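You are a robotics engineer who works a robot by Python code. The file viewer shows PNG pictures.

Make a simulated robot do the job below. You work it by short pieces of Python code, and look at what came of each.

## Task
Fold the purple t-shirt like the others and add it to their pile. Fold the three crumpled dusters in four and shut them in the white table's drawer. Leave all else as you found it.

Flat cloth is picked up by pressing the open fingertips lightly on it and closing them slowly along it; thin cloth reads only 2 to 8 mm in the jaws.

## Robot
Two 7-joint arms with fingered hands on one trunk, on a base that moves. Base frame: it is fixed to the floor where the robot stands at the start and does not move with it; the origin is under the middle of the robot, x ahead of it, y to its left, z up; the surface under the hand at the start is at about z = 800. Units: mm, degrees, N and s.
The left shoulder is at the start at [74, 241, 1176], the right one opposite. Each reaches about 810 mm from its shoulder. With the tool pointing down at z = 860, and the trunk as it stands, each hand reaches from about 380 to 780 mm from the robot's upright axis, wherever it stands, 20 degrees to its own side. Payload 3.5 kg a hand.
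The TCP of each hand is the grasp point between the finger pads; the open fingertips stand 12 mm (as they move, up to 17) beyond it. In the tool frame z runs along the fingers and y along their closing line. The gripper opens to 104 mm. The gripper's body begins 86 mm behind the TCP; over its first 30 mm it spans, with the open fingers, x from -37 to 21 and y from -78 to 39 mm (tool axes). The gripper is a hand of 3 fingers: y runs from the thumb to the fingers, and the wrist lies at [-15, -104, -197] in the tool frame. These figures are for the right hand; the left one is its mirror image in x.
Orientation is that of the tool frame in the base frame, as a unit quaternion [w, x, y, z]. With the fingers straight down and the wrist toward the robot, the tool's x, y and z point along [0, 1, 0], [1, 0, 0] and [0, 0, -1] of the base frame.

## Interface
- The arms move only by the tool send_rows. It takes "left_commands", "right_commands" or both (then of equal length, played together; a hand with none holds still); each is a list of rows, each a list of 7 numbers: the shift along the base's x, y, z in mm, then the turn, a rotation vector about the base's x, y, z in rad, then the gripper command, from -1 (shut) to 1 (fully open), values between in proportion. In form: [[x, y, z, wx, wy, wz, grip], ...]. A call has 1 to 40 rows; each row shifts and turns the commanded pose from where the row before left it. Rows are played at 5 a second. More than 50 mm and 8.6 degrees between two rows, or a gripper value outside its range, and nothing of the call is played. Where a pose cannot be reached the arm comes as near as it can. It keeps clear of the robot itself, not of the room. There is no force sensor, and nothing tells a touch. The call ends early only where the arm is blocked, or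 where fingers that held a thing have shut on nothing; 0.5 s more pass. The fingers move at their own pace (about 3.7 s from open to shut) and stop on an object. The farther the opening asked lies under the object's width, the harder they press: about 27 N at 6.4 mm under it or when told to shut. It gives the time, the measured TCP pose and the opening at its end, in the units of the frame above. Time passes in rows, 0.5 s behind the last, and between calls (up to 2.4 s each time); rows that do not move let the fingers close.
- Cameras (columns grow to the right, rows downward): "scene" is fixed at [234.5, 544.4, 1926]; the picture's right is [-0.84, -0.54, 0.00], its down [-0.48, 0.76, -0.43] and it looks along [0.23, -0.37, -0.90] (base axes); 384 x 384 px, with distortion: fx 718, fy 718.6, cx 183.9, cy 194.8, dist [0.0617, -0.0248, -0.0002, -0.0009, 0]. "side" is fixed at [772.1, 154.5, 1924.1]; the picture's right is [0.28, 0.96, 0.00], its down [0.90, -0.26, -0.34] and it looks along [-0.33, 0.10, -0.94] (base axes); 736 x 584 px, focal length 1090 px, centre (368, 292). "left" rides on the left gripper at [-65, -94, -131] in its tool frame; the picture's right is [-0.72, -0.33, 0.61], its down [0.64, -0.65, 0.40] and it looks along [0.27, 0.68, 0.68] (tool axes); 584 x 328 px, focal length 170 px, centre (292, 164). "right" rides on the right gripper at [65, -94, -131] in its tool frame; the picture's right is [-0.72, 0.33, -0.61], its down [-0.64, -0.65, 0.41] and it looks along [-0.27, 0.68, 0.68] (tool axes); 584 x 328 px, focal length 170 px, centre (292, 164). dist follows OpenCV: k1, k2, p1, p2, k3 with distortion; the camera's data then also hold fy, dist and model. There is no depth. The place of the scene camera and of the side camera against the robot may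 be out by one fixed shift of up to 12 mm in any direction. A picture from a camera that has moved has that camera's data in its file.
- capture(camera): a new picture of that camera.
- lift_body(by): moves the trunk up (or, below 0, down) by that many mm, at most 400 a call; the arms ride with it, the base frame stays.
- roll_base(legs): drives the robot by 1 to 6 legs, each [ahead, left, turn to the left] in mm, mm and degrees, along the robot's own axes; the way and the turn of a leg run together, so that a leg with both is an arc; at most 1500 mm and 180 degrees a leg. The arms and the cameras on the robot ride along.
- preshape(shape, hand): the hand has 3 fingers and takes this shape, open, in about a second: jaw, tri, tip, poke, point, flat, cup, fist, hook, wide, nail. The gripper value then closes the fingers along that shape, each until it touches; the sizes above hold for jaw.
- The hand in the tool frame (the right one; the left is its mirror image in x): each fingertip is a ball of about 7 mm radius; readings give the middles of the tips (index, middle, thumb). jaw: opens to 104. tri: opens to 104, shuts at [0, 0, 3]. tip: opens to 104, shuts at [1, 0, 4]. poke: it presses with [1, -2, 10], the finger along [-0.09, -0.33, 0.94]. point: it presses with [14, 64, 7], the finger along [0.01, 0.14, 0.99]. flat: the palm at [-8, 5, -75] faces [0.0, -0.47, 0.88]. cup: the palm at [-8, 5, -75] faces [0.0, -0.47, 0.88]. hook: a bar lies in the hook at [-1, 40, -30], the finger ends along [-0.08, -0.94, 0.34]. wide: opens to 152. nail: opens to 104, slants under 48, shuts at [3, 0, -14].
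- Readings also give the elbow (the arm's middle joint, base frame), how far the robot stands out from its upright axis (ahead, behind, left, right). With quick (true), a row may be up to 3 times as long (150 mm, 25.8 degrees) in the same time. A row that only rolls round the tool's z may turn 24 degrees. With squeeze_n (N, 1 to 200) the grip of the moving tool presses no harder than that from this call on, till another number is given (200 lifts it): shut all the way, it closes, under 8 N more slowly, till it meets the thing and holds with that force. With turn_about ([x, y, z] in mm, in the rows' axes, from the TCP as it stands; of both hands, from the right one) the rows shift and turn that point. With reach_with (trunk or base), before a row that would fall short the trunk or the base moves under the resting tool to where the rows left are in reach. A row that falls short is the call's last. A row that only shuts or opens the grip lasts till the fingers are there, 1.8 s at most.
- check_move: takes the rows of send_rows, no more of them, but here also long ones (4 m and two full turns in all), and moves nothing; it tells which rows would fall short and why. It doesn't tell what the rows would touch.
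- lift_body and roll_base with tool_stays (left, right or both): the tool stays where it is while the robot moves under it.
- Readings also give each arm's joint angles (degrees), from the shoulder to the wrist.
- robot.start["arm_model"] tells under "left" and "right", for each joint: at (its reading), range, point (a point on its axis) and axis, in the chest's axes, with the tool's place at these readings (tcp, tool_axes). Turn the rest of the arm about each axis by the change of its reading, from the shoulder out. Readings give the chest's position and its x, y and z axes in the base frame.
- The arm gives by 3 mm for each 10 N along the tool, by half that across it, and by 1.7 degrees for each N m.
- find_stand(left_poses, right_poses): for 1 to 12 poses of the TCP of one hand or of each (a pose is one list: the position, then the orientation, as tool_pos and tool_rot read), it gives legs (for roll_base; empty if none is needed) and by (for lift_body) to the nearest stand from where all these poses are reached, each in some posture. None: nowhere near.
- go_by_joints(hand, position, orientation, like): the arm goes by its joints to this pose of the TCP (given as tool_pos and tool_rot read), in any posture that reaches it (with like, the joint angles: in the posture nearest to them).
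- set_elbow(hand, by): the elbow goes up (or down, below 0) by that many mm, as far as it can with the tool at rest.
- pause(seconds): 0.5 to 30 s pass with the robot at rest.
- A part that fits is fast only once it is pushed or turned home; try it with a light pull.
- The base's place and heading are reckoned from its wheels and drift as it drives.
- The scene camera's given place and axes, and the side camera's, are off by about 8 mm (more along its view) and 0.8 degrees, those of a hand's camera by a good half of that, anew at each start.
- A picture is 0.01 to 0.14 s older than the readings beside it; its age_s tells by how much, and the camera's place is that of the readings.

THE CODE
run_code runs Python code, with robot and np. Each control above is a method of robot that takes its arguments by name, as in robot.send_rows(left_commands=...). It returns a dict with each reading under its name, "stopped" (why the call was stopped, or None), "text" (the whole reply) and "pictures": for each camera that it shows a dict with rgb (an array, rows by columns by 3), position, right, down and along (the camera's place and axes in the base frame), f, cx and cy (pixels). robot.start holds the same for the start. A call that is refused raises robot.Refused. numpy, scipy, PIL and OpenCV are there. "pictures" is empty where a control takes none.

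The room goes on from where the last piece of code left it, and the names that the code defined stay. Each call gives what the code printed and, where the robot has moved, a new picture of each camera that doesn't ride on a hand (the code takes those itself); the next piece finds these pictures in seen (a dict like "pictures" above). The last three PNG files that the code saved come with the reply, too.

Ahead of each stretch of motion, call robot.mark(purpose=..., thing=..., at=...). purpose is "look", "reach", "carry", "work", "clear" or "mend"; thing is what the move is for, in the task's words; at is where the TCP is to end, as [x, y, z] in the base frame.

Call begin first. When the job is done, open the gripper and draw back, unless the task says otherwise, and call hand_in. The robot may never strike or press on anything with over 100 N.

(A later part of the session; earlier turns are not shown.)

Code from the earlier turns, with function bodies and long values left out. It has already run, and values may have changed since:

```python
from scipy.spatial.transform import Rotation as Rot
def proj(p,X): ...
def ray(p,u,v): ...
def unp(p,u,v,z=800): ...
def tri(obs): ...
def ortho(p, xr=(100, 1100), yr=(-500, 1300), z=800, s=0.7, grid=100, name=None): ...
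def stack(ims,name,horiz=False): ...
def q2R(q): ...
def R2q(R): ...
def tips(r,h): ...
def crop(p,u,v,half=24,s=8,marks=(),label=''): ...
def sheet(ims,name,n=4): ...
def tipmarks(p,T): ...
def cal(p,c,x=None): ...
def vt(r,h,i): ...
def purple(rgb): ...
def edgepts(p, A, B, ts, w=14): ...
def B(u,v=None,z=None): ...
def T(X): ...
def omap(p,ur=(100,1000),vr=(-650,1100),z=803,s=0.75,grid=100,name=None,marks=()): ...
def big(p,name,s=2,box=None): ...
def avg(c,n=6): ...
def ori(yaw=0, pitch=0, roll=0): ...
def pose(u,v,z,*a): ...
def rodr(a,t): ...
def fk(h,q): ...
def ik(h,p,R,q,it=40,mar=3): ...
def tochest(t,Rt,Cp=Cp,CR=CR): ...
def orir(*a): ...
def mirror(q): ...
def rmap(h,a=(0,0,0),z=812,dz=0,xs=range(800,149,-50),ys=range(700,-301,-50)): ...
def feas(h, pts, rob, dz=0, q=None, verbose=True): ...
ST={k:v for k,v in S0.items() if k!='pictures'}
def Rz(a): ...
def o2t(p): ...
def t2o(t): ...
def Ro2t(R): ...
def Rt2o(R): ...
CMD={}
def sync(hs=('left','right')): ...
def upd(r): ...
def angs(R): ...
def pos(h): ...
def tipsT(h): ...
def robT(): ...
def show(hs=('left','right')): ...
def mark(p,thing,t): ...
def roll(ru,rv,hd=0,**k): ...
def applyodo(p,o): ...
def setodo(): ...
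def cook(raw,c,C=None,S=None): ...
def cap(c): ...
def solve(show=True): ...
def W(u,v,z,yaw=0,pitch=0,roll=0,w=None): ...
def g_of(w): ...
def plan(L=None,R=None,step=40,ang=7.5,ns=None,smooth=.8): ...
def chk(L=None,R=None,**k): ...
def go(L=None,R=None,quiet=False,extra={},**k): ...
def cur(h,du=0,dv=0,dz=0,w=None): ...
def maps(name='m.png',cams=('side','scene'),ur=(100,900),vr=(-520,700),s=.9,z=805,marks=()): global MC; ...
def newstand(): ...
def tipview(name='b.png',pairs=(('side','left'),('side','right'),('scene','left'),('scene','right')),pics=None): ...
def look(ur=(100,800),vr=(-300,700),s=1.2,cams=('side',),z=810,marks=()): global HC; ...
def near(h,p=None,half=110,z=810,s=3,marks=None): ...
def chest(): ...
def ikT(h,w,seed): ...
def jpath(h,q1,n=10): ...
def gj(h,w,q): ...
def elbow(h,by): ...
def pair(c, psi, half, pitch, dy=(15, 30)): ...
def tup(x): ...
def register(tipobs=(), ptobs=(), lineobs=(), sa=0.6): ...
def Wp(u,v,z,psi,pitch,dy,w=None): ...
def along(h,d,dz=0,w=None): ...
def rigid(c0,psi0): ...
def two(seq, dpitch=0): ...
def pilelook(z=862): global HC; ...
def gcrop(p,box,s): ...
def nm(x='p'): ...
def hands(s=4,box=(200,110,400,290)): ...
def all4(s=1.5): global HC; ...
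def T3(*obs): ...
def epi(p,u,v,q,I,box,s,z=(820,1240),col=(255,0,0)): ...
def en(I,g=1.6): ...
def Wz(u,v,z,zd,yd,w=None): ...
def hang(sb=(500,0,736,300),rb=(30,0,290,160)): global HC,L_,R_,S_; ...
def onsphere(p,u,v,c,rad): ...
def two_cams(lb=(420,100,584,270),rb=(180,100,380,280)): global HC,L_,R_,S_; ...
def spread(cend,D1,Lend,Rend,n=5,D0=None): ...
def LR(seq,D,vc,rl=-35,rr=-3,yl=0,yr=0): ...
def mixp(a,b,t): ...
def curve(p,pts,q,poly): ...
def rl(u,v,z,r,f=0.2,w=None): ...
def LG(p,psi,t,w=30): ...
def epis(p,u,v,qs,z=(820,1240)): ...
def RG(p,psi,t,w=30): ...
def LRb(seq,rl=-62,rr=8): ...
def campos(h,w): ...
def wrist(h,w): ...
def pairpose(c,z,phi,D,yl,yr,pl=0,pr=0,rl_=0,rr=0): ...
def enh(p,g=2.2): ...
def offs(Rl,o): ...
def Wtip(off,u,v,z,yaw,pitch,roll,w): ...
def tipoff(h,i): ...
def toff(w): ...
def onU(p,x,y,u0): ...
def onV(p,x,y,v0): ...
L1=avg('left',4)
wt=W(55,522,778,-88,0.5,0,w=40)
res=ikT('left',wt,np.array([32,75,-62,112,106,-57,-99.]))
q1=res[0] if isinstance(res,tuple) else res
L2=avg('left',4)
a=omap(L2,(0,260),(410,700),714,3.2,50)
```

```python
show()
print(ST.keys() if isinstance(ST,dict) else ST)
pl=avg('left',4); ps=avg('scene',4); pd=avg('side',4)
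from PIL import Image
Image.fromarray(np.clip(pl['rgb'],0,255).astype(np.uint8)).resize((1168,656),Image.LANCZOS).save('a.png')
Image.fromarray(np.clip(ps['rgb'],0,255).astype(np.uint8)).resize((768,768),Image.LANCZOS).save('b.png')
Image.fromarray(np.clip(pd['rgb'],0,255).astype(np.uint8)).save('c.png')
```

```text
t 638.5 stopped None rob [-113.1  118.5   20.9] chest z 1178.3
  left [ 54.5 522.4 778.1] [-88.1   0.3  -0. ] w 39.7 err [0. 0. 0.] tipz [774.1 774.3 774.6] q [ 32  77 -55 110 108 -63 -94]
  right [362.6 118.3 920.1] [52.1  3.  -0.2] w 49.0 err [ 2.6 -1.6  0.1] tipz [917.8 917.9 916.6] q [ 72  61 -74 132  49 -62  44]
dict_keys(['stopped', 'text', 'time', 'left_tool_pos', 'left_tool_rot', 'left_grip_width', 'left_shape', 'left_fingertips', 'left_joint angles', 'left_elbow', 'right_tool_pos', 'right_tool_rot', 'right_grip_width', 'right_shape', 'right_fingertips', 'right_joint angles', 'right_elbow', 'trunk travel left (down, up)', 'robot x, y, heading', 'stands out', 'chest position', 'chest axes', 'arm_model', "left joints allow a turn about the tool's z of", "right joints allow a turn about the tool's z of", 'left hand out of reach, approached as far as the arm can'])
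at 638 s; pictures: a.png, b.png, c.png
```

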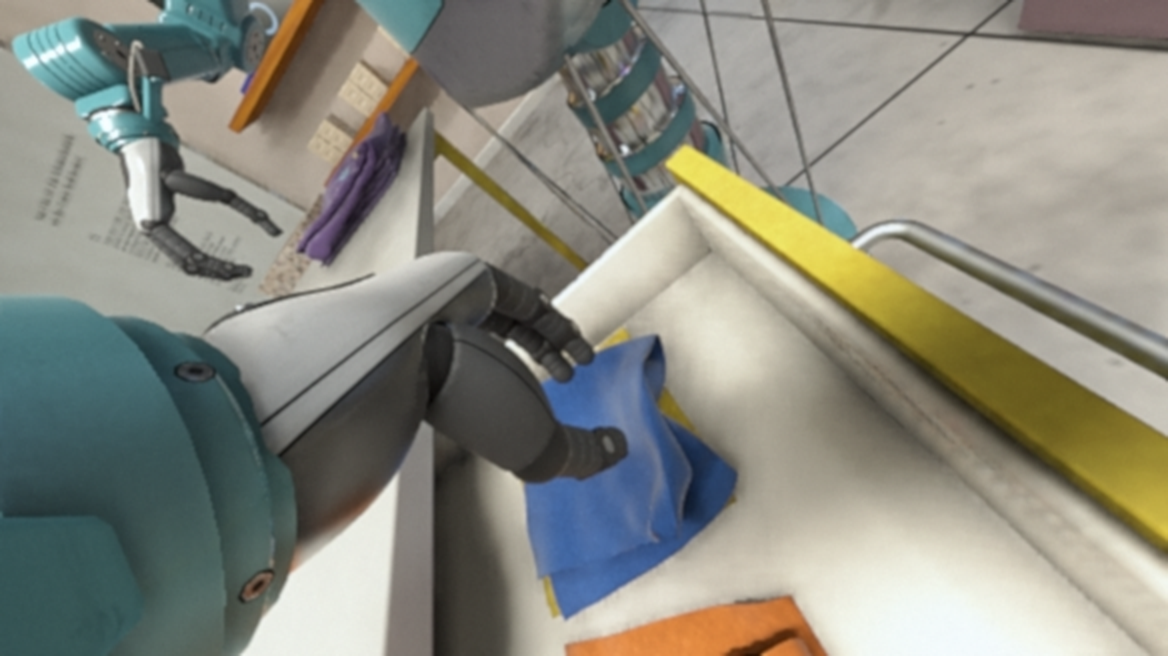

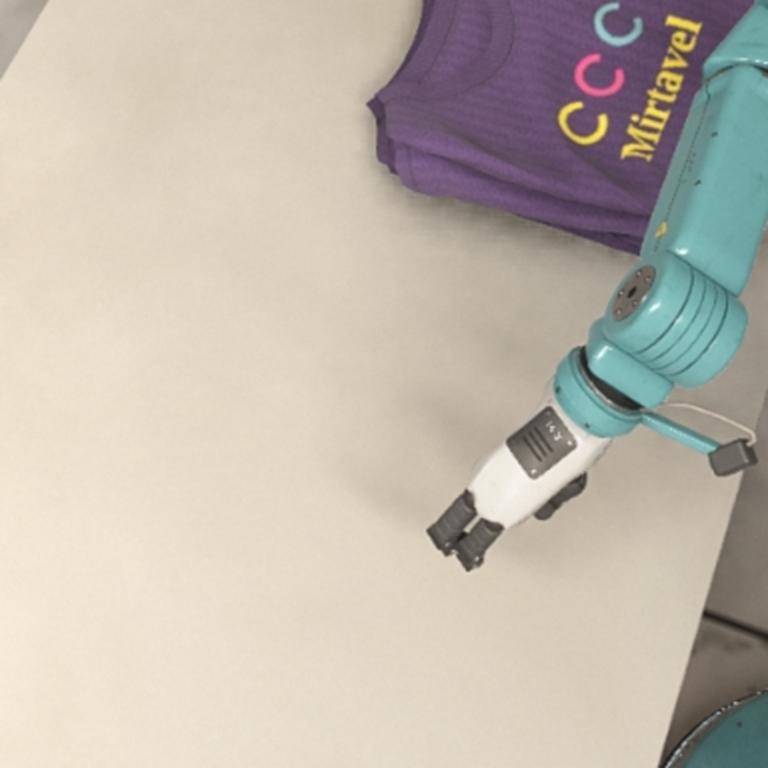

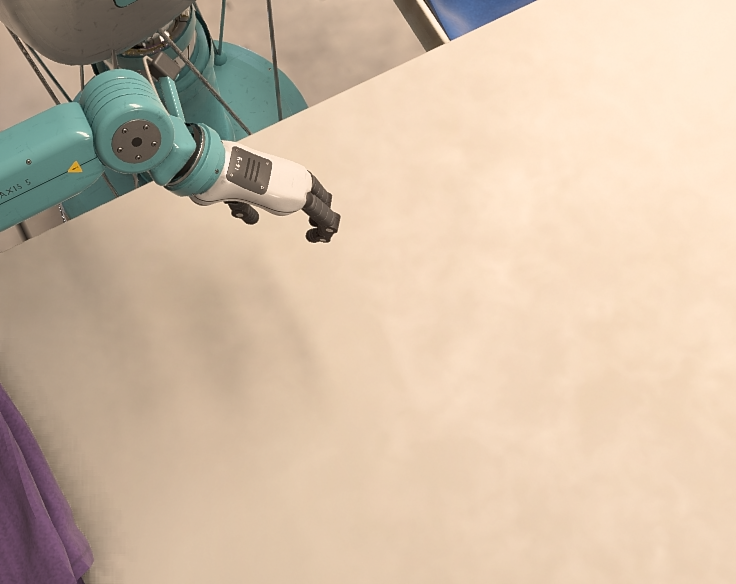

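```python
pl=avg('left',8)
gcrop(pl,(240,145,390,325),6).save('a.png')
for pt in [(54,520,712),(54,487,712),(54,553,712),(54,470,712),(54,570,712),(54,520,740),(35,520,740),(65,586,736)]:
    print(pt,np.round(proj(pl,B(pt)),1))
print(tipsT('left'))
```

```text
(54, 520, 712) [324.6 209.1]
(54, 487, 712) [315. 190.]
(54, 553, 712) [336.2 232.4]
(54, 470, 712) [310.7 181.4]
(54, 570, 712) [343.3 246.5]
(54, 520, 740) [313.5 203.9]
(35, 520, 740) [325.7 195.1]
(65, 586, 736) [332.5 265.8]
[[ 48.82180066 495.22413027 774.06518429]
 [ 66.3954669  496.31303087 774.348998  ]
 [ 53.58613163 550.31821647 774.63335307]]
at 638 s; pictures: a.png
```

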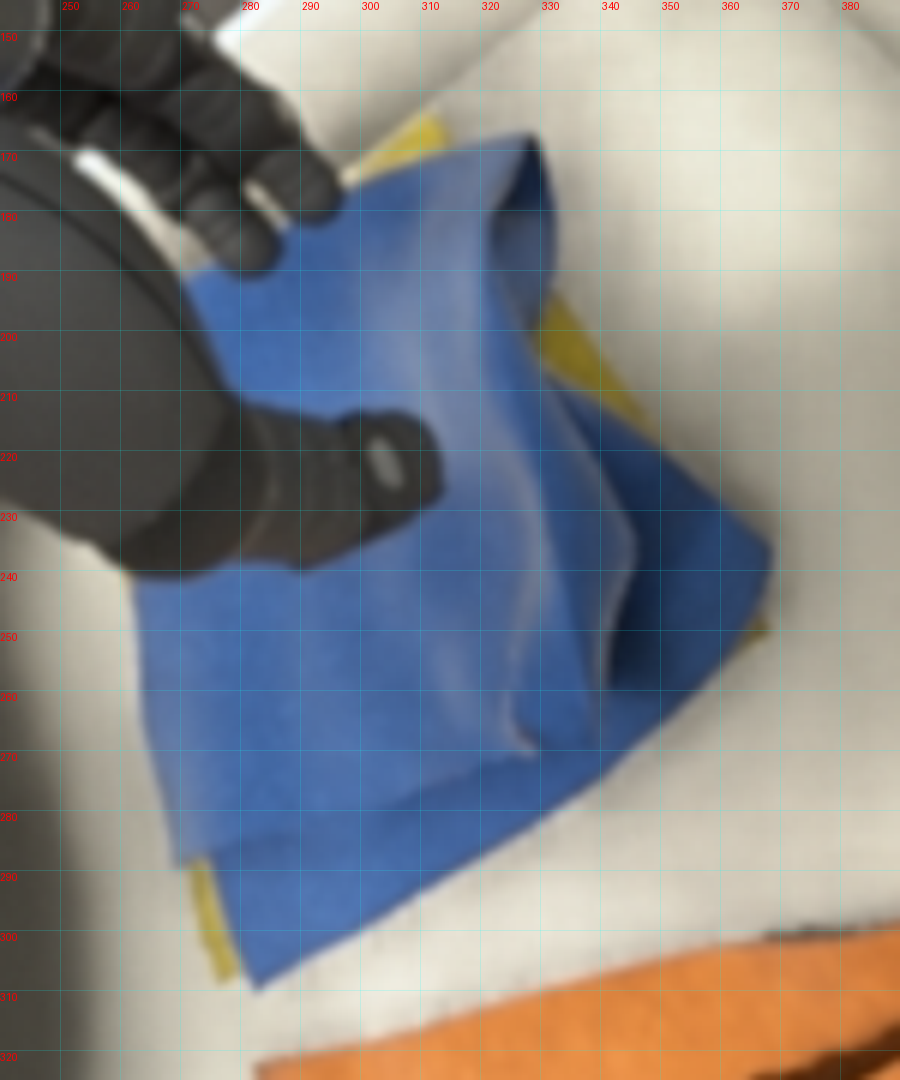

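```python
mark('work','blue duster (smooth its raised edge)',(47,521,717))
L=[W(92,523,752,-88,w=58),W(104,523,730,-88,w=62),W(88,523,724,-88,w=62),W(56,522,722,-88,w=62)]
chk(L=L,ns=[2,2,2,4])
go(L=L,ns=[2,2,2,4],smooth=.6)
pl=avg('left',6)
gcrop(pl,(220,120,400,328),5).save('a.png')
Image.fromarray(np.clip(pl['rgb'],0,255).astype(np.uint8)).resize((1168,656),Image.LANCZOS).save('b.png')
```

```text
10 rows: every row is in reach
t 641.0 stopped None rob [-113.1  118.5   20.9] chest z 1178.5
  left [ 56.5 521.5 721.7] [-87.9   0.3  -0. ] w 60.2 err [ 0.5 -0.5 -0.3] tipz [718.2 717.8 719. ] q [ 31  70 -59 101 105 -60 -99]
at 641 s; pictures: scene, side, a.png, b.png
```

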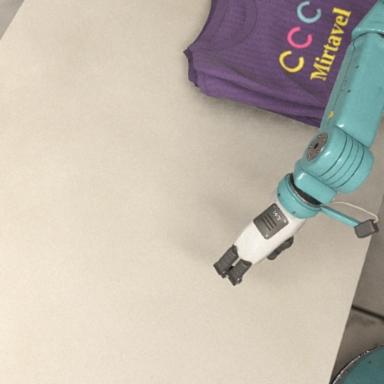

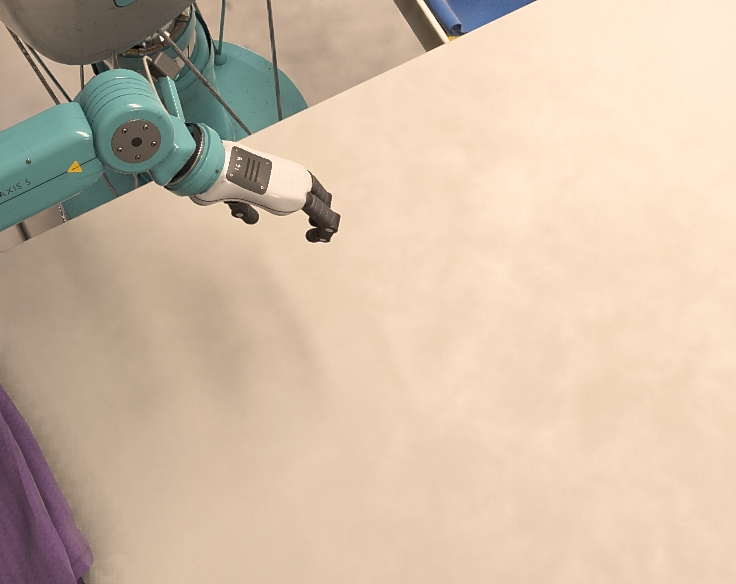

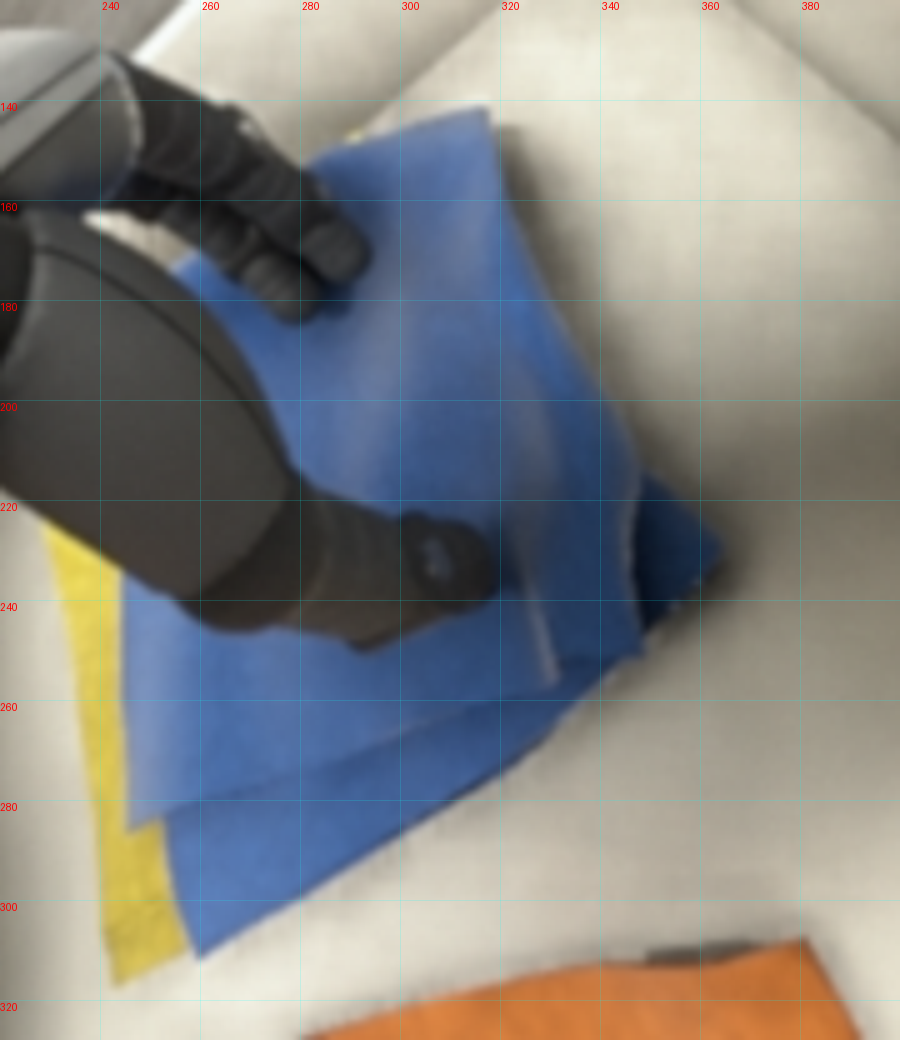

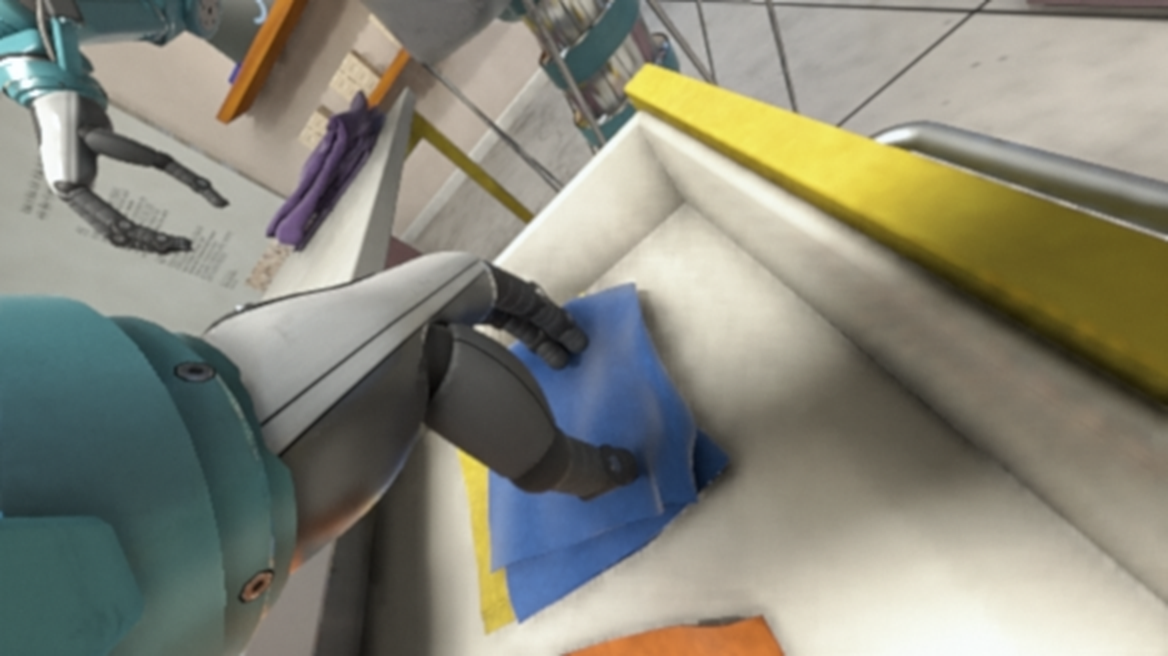

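```python
for nm,(x,y),zs in [('nr',(318,142),(705,715,725)),('nl',(365,229),(698,705)),('nl top',(349,251),(708,715,725)),('nl top2',(331,257),(712,720)),('fl',(260,311),(706,)),('fl top',(245,286),(712,)),('yel fl',(243,317),(702,)),('rim',(347,213),(715,725,735))]:
    print(nm,[np.round(T(unp(pl,x,y,z))) for z in zs])
pd=avg('side',4)
gcrop(pd,(380,0,560,70),5).save('a.png')
for (x,y) in [(450,36),(462,33),(425,0),(445,25)]:
    print((x,y),[np.round(T(unp(pd,x,y,z))) for z in (705,715,730)])
```

```text
nr [array([  6., 463., 705.]), array([  5., 473., 715.]), array([  3., 483., 725.])]
nl [array([ 16., 576., 698.]), array([ 14., 578., 705.])]
nl top [array([ 35., 587., 708.]), array([ 32., 589., 715.]), array([ 29., 591., 725.])]
nl top2 [array([ 50., 585., 712.]), array([ 47., 587., 720.])]
fl [array([147., 595., 706.])]
fl top [array([158., 569., 712.])]
yel fl [array([178., 591., 702.])]
rim [array([ 18., 563., 715.]), array([ 16., 567., 725.]), array([ 14., 571., 735.])]
(450, 36) [array([140., 453., 705.]), array([145., 449., 715.]), array([153., 444., 730.])]
(462, 33) [array([143., 469., 705.]), array([149., 465., 715.]), array([157., 459., 730.])]
(425, 0) [array([ 77., 451., 705.]), array([ 83., 447., 715.]), array([ 91., 442., 730.])]
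(445, 25) [array([122., 455., 705.]), array([128., 452., 715.]), array([136., 446., 730.])]
at 641 s; pictures: a.png
```

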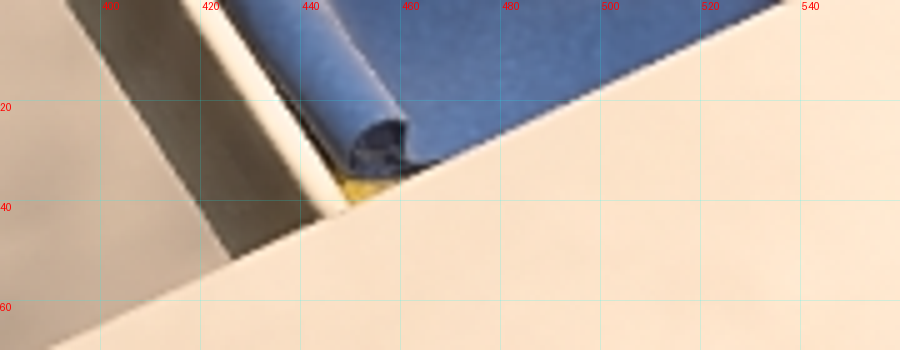

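```python
go(L=[W(54,522,717.3,-88,w=62)],ns=[2],smooth=0)
pl=avg('left',4); a=gcrop(pl,(220,120,400,328),4)
go(L=[W(54,515,717.3,-88,w=94)],ns=[8],smooth=0)
pl=avg('left',6); b=gcrop(pl,(220,120,400,328),4)
stack([a,b],'a.png',True)
print(tipsT('left'))
```

```text
t 641.8 stopped None rob [-113.1  118.5   20.9] chest z 1178.5
  left [ 54.2 521.2 717.1] [-87.9   0.5  -0.1] w 60.2 err [ 0.2 -0.8 -0.2] tipz [713.7 713.3 714.3] q [  30   70  -59  100  105  -60 -100]
t 644.3 stopped None rob [-113.1  118.5   20.9] chest z 1178.5
  left [ 54.2 514.7 716.9] [-87.9   0.5  -0.1] w 96.3 err [ 0.2 -0.3 -0.4] tipz [714.1 712.4 713.8] q [ 30  70 -59 101 104 -59 -98]
[[ 51.03111934 458.87337763 714.14653387]
 [ 66.95897889 461.05608663 712.41764071]
 [ 52.497149   569.6058204  713.76329127]]
at 644 s; pictures: scene, side, a.png
```

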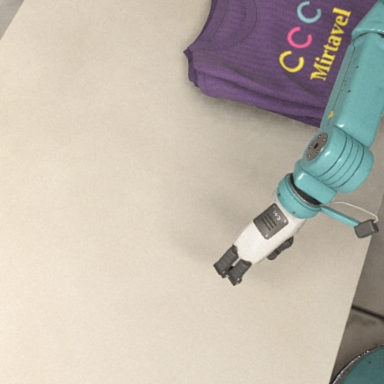

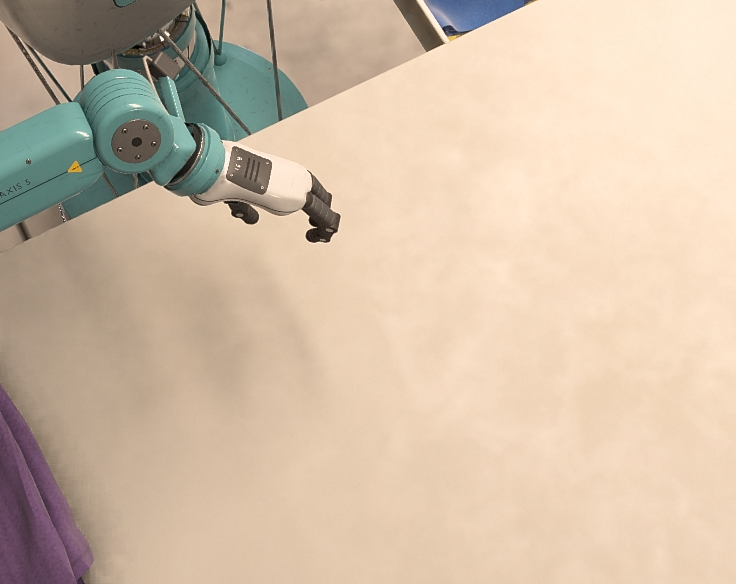

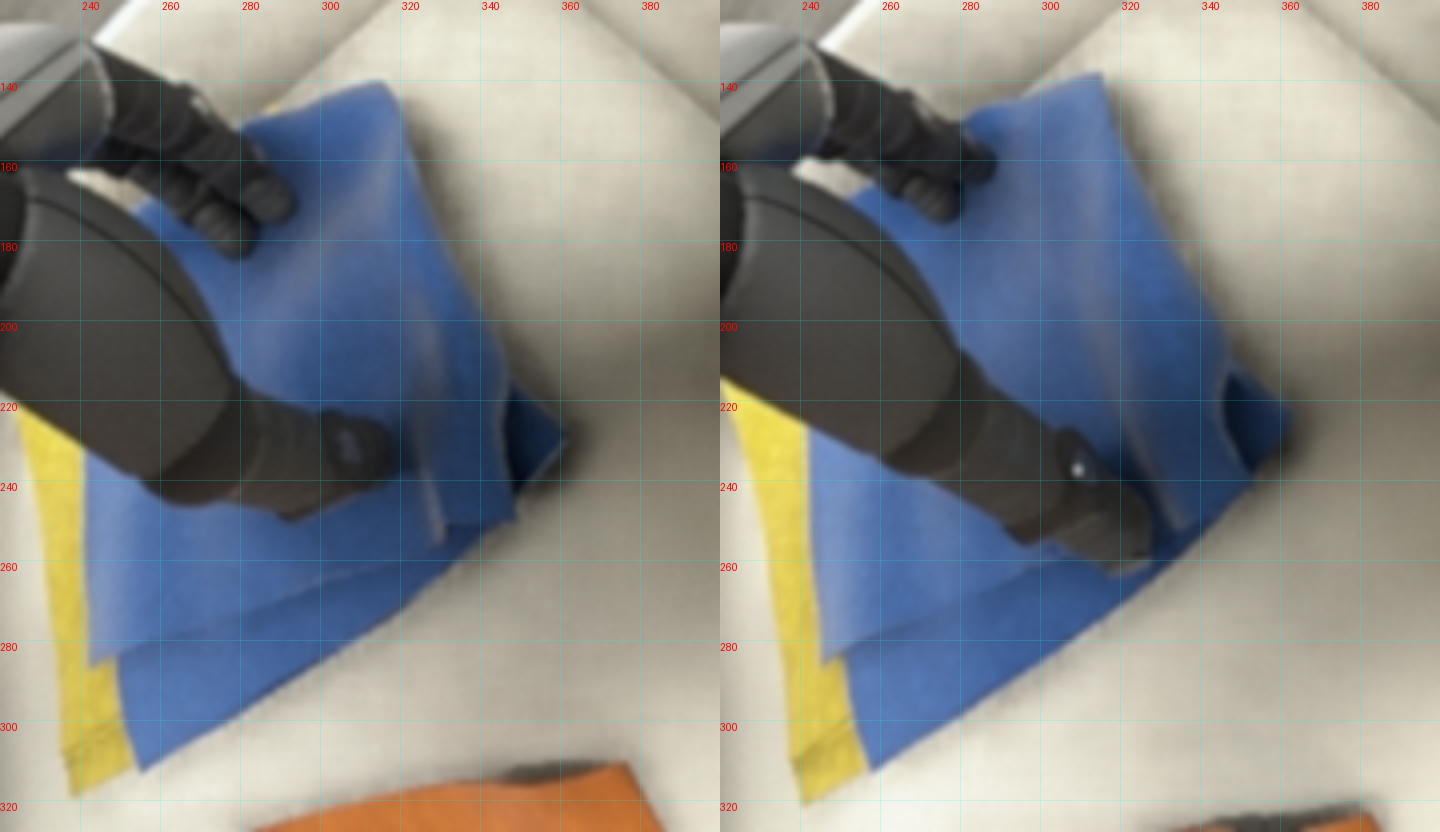

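```python
mark('clear','blue duster',(40,530,800))
go(L=[W(54,515,735,-88,w=92),W(40,530,800,-80,w=70)],ns=[2,3],smooth=.5)
pl=avg('left',8)
gcrop(pl,(240,145,400,328),5).save('a.png')
Image.fromarray(np.clip(pl['rgb'],0,255).astype(np.uint8)).resize((1168,656),Image.LANCZOS).save('b.png')
omap(pl,(-80,200),(410,810),710,2.2,50).save('c.png')
```

```text
t 645.8 stopped None rob [-113.1  118.5   20.9] chest z 1178.5
  left [ 40.2 529.1 799.7] [-80.    0.    0.1] w 70.4 err [ 0.2 -0.9 -0.3] tipz [795.6 796.5 796.2] q [ 29  85 -54 115 113 -55 -91]
at 646 s; pictures: scene, side, a.png, b.png, c.png
```

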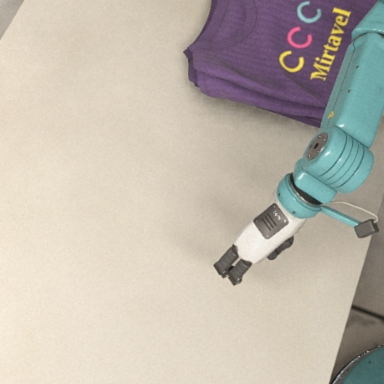

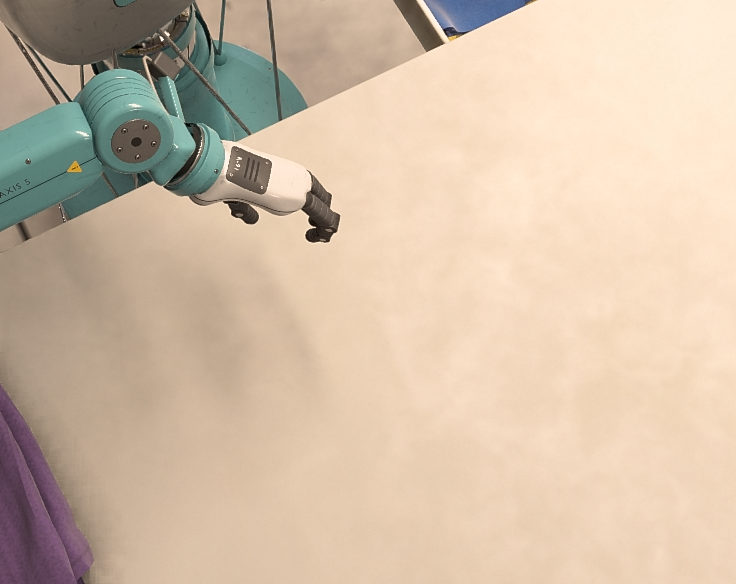

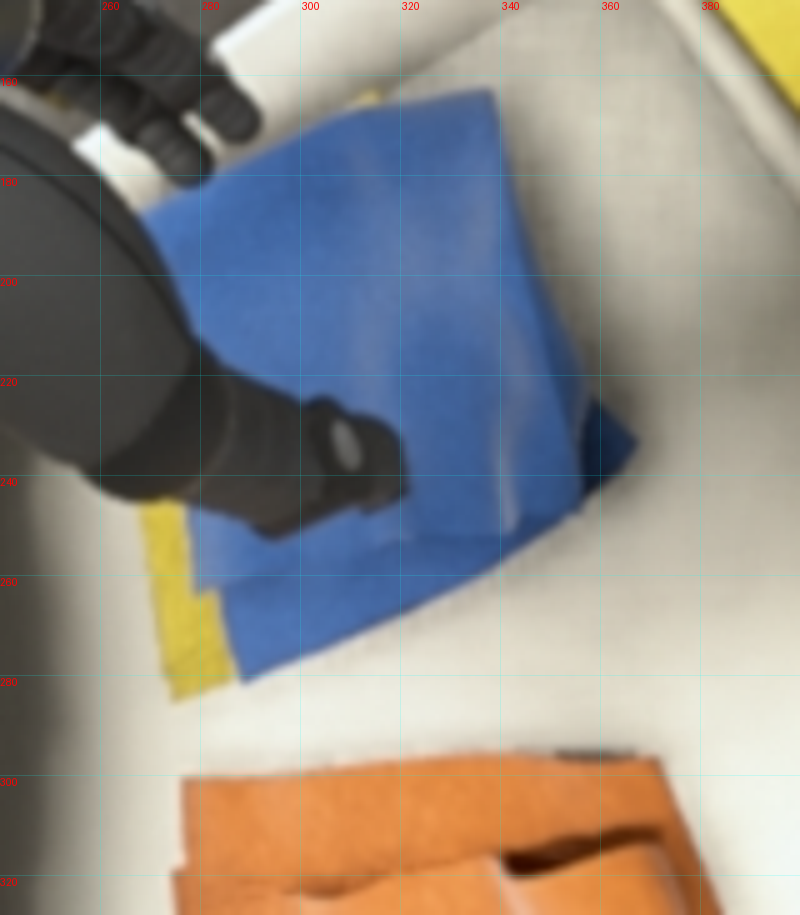

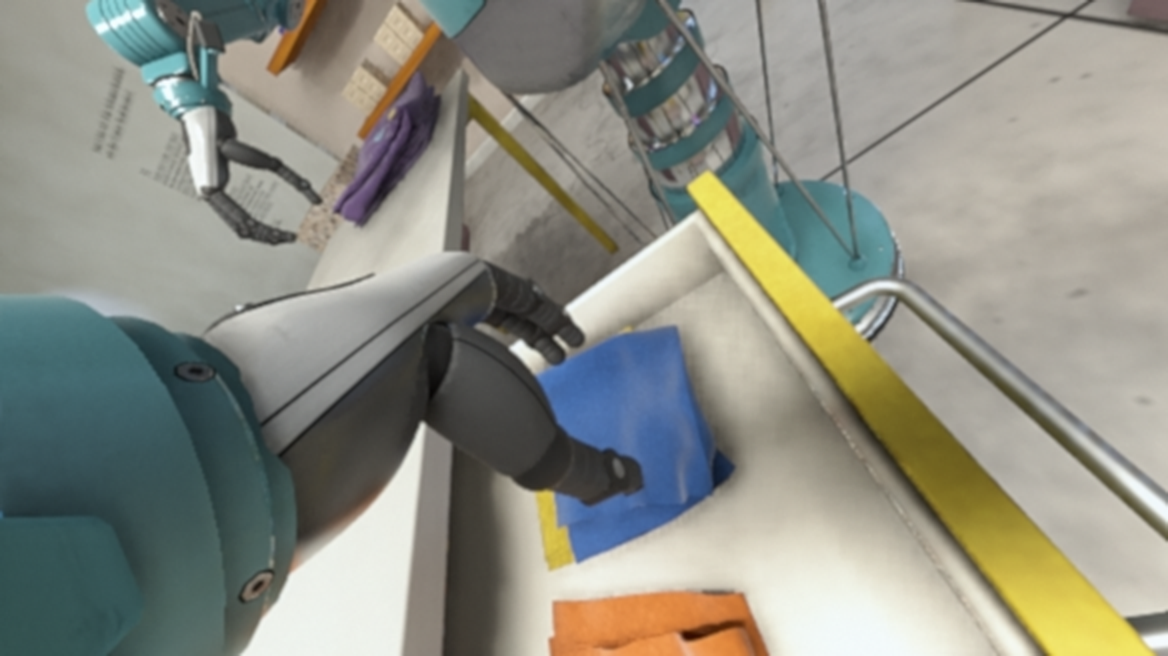

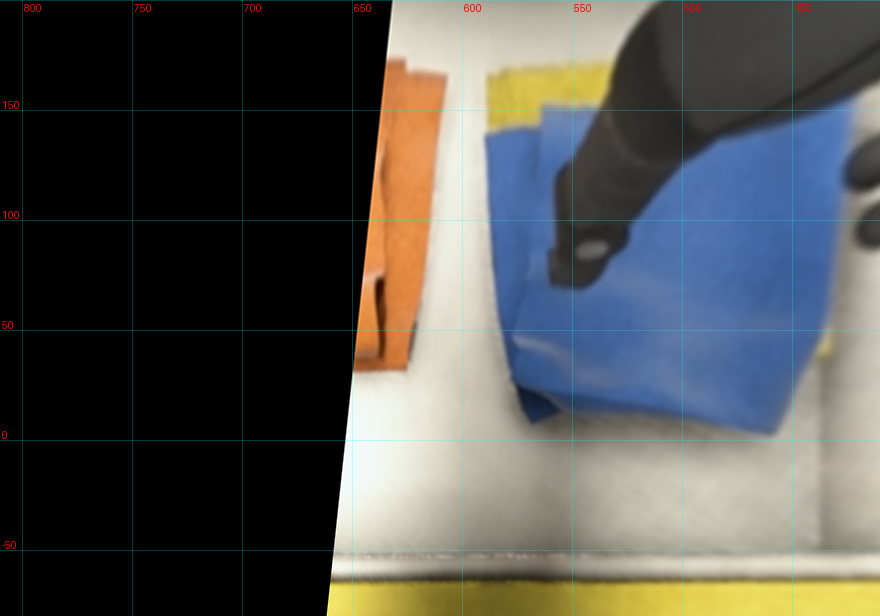

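```python
# bar measurement
for (x,y) in [(440,143),(480,183),(520,220),(560,256),(583,277)]:
    print((x,y),np.round(T(unp(pl,x,y,726))))
for yaw,pitch in [(-80,0),(-60,15),(-45,20),(-30,30),(0,37)]:
    print('---',yaw,pitch)
    chk(L=[W(-110,580,815,(yaw-80)/2,pitch/2),W(-140,585,740,yaw,pitch),W(-135,585,724,yaw,pitch),W(150,585,724,yaw,pitch)])
```

```text
(440, 143) [-108.  515.  726.]
(480, 183) [-107.  566.  726.]
(520, 220) [-107.  600.  726.]
(560, 256) [-107.  626.  726.]
(583, 277) [-107.  638.  726.]
--- -80 0
16 rows: every row is in reach
--- -60 15
16 rows: every row is in reach
--- -45 20
16 rows: every row is in reach
--- -30 30
17 rows: every row is in reach
--- 0 37
21 rows: every row is in reach
at 646 s; pictures: scene, side
```

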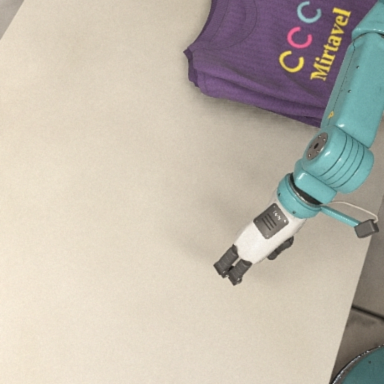

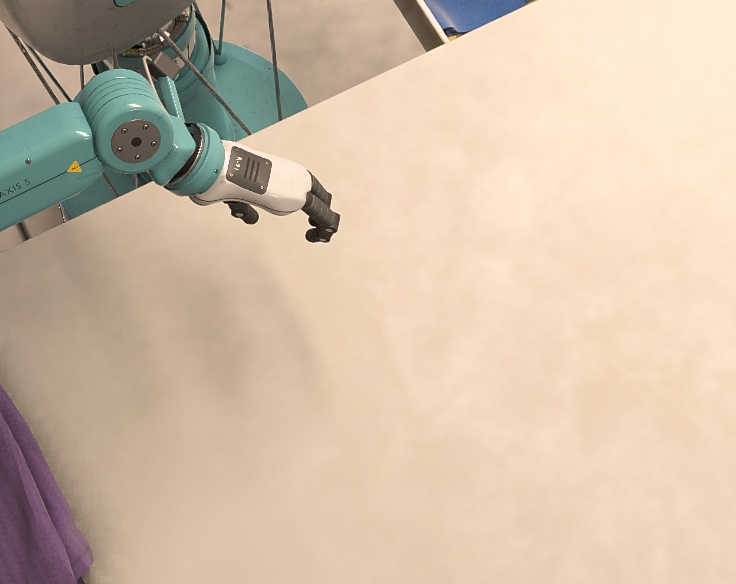

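```python
def tipreach(w):
    tips=np.array([[-6,7,4],[11,7,4],[0,-8,3]],float)
    return (w['p']+(w['R']@tips.T).T)
for yaw,pitch in [(-10,42),(-15,40),(0,42)]:
    L=[W(-40,500,820,-55,12,w=45),W(-115,470,805,-28,30,w=20),W(-125,462,755,yaw,pitch,w=6),W(-105,462,732,yaw,pitch,w=4),W(186,462,732,yaw,pitch,w=4)]
    print('---',yaw,pitch, np.round(tipreach(L[-1]),1), 'cam',np.round(campos('left',L[-1])),'wrist',np.round(wrist('left',L[-2])))
    chk(L=L)
    feas('left',[(-40,500,820,-55,12,0),(-115,470,805,-28,30,0),(-125,462,755,yaw,pitch,0),(-105,462,732,yaw,pitch,0),(0,462,732,yaw,pitch,0),(100,462,732,yaw,pitch,0),(186,462,732,yaw,pitch,0)],robT(),q=np.radians(ST['left_joint angles']))
print(ST['stands out'])
print([ (j['range']) for j in robot.start['arm_model']['left']['joints']] if 'joints' in robot.start['arm_model']['left'] else robot.start['arm_model']['left'])
```

```text
--- -10 42 [[192.7 454.7 733.7]
 [195.7 471.5 733.7]
 [182.1 462.7 724.4]] cam [ 20. 425. 766.] wrist [-308.  513.  809.]
21 rows: left hand would fall short: row 9, 10, 11, 12, 13, 14, 15, 16, 17, 18, 19, 20, 21 (row 9: joint 2, 3 at its end (1 is at the shoulder); short by 5.0 mm and 2.0 degrees; another posture of the arm reaches the last pose; with reach_with the robot looks for a place from which the rows are in reach)
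left (-40, 500, 820, -55, 12, 0) err 0.1 [  36.  106.  -87.  126.  161.  -30. -131.]
left (-115, 470, 805, -28, 30, 0) err 0.0 [-62.  16.  41. 116. -56.  70.  69.]
left (-125, 462, 755, -10, 42, 0) err 0.0 [-54.   3.  38.  98. -47.  75.  54.]
left (-105, 462, 732, -10, 42, 0) err 0.0 [-50.   4.  35.  95. -49.  73.  53.]
left (0, 462, 732, -10, 42, 0) err 0.0 [-42.   5.  27. 104. -58.  58.  63.]
left (100, 462, 732, -10, 42, 0) err 0.0 [-30.   8.  17. 106. -68.  45.  73.]
left (186, 462, 732, -10, 42, 0) err 0.2 [-18.  11.   8. 102. -77.  36.  83.]
--- -15 40 [[192.1 454.2 733.4]
 [196.5 470.6 733.4]
 [181.9 463.1 724.6]] cam [ 18. 440. 772.] wrist [-300.  530.  816.]
21 rows: left hand would fall short: row 9, 10, 11, 12, 13, 14, 15, 16, 17, 18, 19, 20, 21 (row 9: joint 2, 3 at its end (1 is at the shoulder); short by 5.0 mm and 2.0 degrees; another posture of the arm reaches the last pose; with reach_with the robot looks for a place from which the rows are in reach)
left (-40, 500, 820, -55, 12, 0) err 0.1 [  36.  106.  -87.  126.  161.  -30. -131.]
left (-115, 470, 805, -28, 30, 0) err 0.0 [-62.  16.  41. 116. -56.  70.  69.]
left (-125, 462, 755, -15, 40, 0) err 0.0 [-54.   7.  37.  99. -49.  75.  55.]
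left (-105, 462, 732, -15, 40, 0) err 0.0 [-50.   7.  34.  96. -51.  73.  54.]
left (0, 462, 732, -15, 40, 0) err 0.0 [-42.   9.  26. 105. -60.  59.  65.]
left (100, 462, 732, -15, 40, 0) err 0.0 [-29.  13.  16. 106. -70.  46.  77.]
left (186, 462, 732, -15, 40, 0) err 0.2 [-16.  16.   6. 101. -79.  38.  87.]
--- 0 42 [[193.9 456.  733.7]
 [193.9 473.  733.7]
 [182.1 462.  724.4]] cam [ 28. 397. 766.] wrist [-314.  477.  809.]
23 rows: left hand would fall short: row 9, 10, 11, 12, 13, 14, 15, 16, 17, 18, 19, 20, 21, 22, 23 (row 9: joint 2, 3 at its end (1 is at the shoulder); short by 4.0 mm and 2.0 degrees; another posture of the arm reaches the last pose; with reach_with the robot looks for a place from which the rows are in reach)
left (-40, 500, 820, -55, 12, 0) err 0.1 [  36.  106.  -87.  126.  161.  -30. -131.]
left (-115, 470, 805, -28, 30, 0) err 0.0 [-62.  16.  41. 116. -56.  70.  69.]
left (-125, 462, 755, 0, 42, 0) err 0.0 [-55.  -4.  39. 101. -46.  71.  53.]
left (-105, 462, 732, 0, 42, 0) err 0.0 [-51.  -3.  37.  98. -48.  69.  52.]
left (0, 462, 732, 0, 42, 0) err 0.0 [-43.  -3.  28. 107. -58.  53.  61.]
left (100, 462, 732, 0, 42, 0) err 0.0 [-33.   0.  18. 109. -69.  39.  71.]
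left (186, 462, 732, 0, 42, 0) err 0.3 [-21.   4.   8. 105. -80.  27.  82.]
[510.0, 240.0, 600.0, 560.0]
{'at': [-42.12, 49.92, 52.95, 143.21, 59.66, -70.99, 18.75], 'range': [[-66.0, 170.0], [-23.0, 147.0], [-147.0, 147.0], [2.0, 144.0], [-164.0, 164.0], [-115.0, 115.0], [-172.0, 172.0]], 'point': [[20.0, 173.5, 0.0], [20.0, 240.5, 0.0], [-19.1, 309.7, -43.2], [-85.6, 486.0, -142.6], [3.1, 483.9, -113.1], [165.7, 426.1, -35.1], [205.0, 426.1, -73.6]], 'axis': [[0.0, -1.0, 0.0], [0.7417, 0.0, -0.6707], [0.4319, -0.7651, 0.4776], [0.2827, -0.388, -0.8772], [-0.8588, 0.305, -0.4117], [-0.226, -0.9466, -0.2299], [-0.7144, 0.0006, 0.6997]], 'slides': [False, False, False, False, False, False, False], 'tcp': [298.5, 410.9, -214.5], 'tool_axes': [[0.0011, 1.0, 0.0003], [0.9888, -0.0011, 0.1495], [0.1495, 0.0001, -0.9888]]}
at 646 s; pictures: scene, side
```

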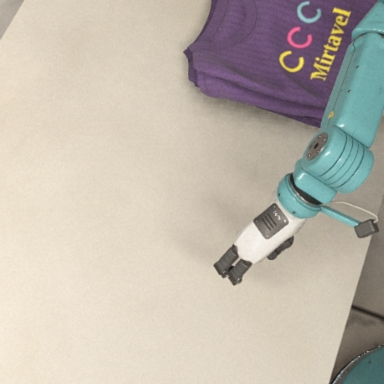

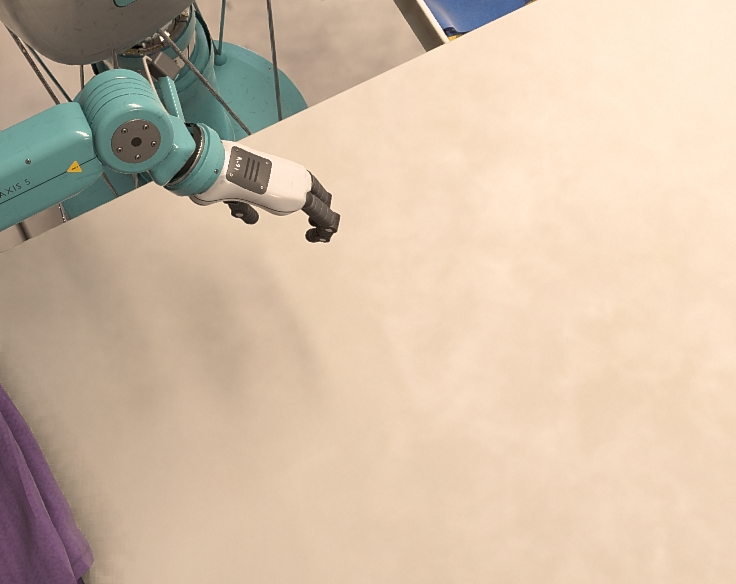

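```python
def track(h,ws,n=6):
    q=np.array(ST[h+'_joint angles'],float);p0=o2t(CMD[h][0]);R0=Ro2t(CMD[h][1])
    for w in ws:
        rv=Rot.from_matrix(w['R']@R0.T).as_rotvec()
        for t in np.linspace(0,1,n+1)[1:]:
            ww=dict(p=p0*(1-t)+w['p']*t,R=Rot.from_rotvec(rv*t).as_matrix()@R0)
            qq,e=ikT(h,ww,q);q=np.degrees(qq)
        print(np.round(w['p']),np.round(q),round(e,1));p0=w['p'];R0=w['R']
for yaw,pitch,roll in [(-80,0,0),(-80,0,20),(-80,0,-20),(-60,10,0),(-45,15,0),(0,37,0)]:
    L=[W(-60,560,810,(yaw-160)/3,pitch/3,roll/3),W(-135,582,790,(2*yaw-80)/3,2*pitch/3,2*roll/3),W(-140,585,716,yaw,pitch,roll),W(0,585,716,yaw,pitch,roll),W(150,585,716,yaw,pitch,roll)]
    print('---',yaw,pitch,roll,'tool z',np.round(L[-1]['R'][:,2],2),'wrist',np.round(wrist('left',L[-1])),'cam',np.round(campos('left',L[-1])))
    track('left',L)
    chk(L=L)
```

```text
--- -80 0 0 tool z [ 0.  0. -1.] wrist [147. 690. 913.] cam [ 70. 666. 847.]
[-60. 560. 810.] [  24.  104.  -66.  118.  132.  -45. -119.] 0.0
[-135.  582.  790.] [  25.  108.  -81.  113.  143.  -44. -141.] 0.3
[-140.  585.  716.] [  24.   95.  -84.  101.  144.  -40. -146.] 0.3
[  0. 585. 716.] [  35.   81.  -72.   95.  123.  -52. -115.] 0.0
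[150. 585. 716.] [  51.   58.  -70.   74.  113.  -66. -103.] 0.0
16 rows: every row is in reach
--- -80 0 20 tool z [ 0.34  0.06 -0.94] wrist [ 79. 678. 906.] cam [ 29. 659. 817.]
[-60. 560. 810.] [  25.  107.  -71.  120.  139.  -39. -132.] 0.0
[-135.  582.  790.] [  36.  111.  -96.  113.  158.  -39. -167.] 0.4
[-140.  585.  716.] [  87.  107. -144.  102.  147.  -40. -169.] 7.0
[  0. 585. 716.] [  90.   87. -141.  101.  156.  -32. -159.] 0.0
[150. 585. 716.] [  87.   65. -131.   87.  161.  -32. -146.] 0.1
16 rows: every row is in reach
--- -80 0 -20 tool z [-0.34 -0.06 -0.94] wrist [212. 702. 896.] cam [118. 675. 861.]
[-60. 560. 810.] [  24.  100.  -62.  116.  127.  -53. -108.] 0.5
[-135.  582.  790.] [  20.  103.  -69.  109.  131.  -55. -119.] 0.2
[-140.  585.  716.] [  19.   87.  -68.   94.  122.  -60. -113.] 0.4
[  0. 585. 716.] [ 35.  68. -62.  82. 111. -77. -97.] 0.0
[150. 585. 716.] [ 55.  41. -63.  48. 103. -91. -98.] 0.1
16 rows: every row is in reach
--- -60 10 0 tool z [ 0.09 -0.15 -0.98] wrist [ 95. 711. 892.] cam [ 36. 652. 829.]
[-60. 560. 810.] [  24.  105.  -69.  116.  142.  -44. -124.] 0.0
[-135.  582.  790.] [  30.  107.  -90.  107.  161.  -47. -150.] 0.1
[-140.  585.  716.] [  84.   99. -144.   93.  161.  -48. -150.] 7.4
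[  0. 585. 716.] [  55.   83. -104.   90.  159.  -44. -133.] 0.0
[150. 585. 716.] [  66.   64. -102.   74.  152.  -48. -115.] 0.0
16 rows: every row is in reach
--- -45 15 0 tool z [ 0.18 -0.18 -0.97] wrist [ 54. 703. 879.] cam [ 16. 627. 818.]
[-60. 560. 810.] [  25.  106.  -72.  115.  149.  -42. -128.] 0.0
[-135.  582.  790.] [  57.  109. -113.  104.  161.  -50. -145.] 0.0
[-140.  585.  716.] [  88.  108. -144.   98.  161.  -45. -143.] 29.9
[  0. 585. 716.] [  95.   92. -144.  101.  161.  -32. -126.] 33.0
[150. 585. 716.] [  31.   66.  -58.   80.  140.  -43. -104.] 0.0
16 rows: every row is in reach
--- 0 37 0 tool z [ 0.6  0.  -0.8] wrist [-52. 600. 811.] cam [ -4. 520. 764.]
[-60. 560. 810.] [  53.  107. -101.  112.  161.  -43. -133.] 0.1
[-135.  582.  790.] [ 101.  130. -144.   98.  161.  -58. -135.] 0.2
[-140.  585.  716.] [ 120.  144. -144.   88.  150.  -60. -119.] 70.7
[  0. 585. 716.] [ 130.  144. -144.  105.  128.  -44.  -92.] 88.6
[150. 585. 716.] [ 148.  144. -144.  110.  103.  -48.  -63.] 150.5
20 rows: every row is in reach
at 646 s; pictures: scene, side
```

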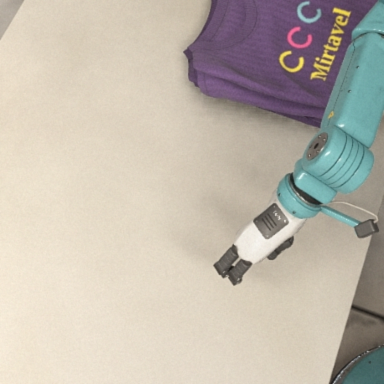

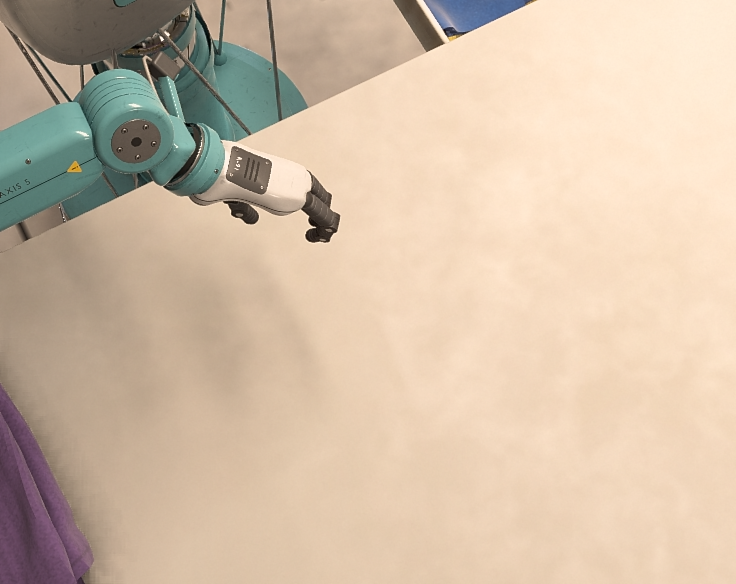

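```python
mark('reach',"the white table's drawer (handle)",(-145,585,714))
L=[W(-70,560,806,-82,0,2,w=56),W(-140,582,785,-85,0,5,w=44),W(-150,585,745,-86,0,6,w=34),W(-146,585,714,-86,0,6,w=30)]
track('left',L+[W(0,585,714,-86,0,6),W(142,585,714,-86,0,6)])
if chk(L=L):
    go(L=L,ns=[3,3,2,2],smooth=.7)
pl=avg('left',6)
Image.fromarray(np.clip(pl['rgb'],0,255).astype(np.uint8)).resize((1168,656),Image.LANCZOS).save('b.png')
print(tipsT('left'))
```

```text
[-70. 560. 806.] [  24.  105.  -68.  119.  134.  -43. -125.] 0.0
[-140.  582.  785.] [  27.  108.  -84.  112.  145.  -43. -152.] 0.3
[-150.  585.  745.] [  27.  102.  -89.  106.  148.  -41. -159.] 0.1
[-146.  585.  714.] [  26.   96.  -90.  100.  148.  -40. -160.] 0.1
[  0. 585. 714.] [  37.   82.  -76.   96.  125.  -49. -126.] 0.0
[142. 585. 714.] [  51.   61.  -73.   77.  116.  -62. -113.] 0.0
8 rows: every row is in reach
t 648.3 stopped None rob [-113.1  118.5   20.9] chest z 1178.5
  left [-146.1  584.2  713.8] [-85.9   0.2   6. ] w 30.7 err [-0.1 -0.8 -0.2] tipz [710.1 711.2 711.3] q [  27   96  -90  100  148  -40 -160]
[[-150.33868739  564.88810377  710.14886657]
 [-132.86467829  562.94301569  711.17143114]
 [-147.99254776  601.85624072  711.26353214]]
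at 648 s; pictures: scene, side, b.png
```

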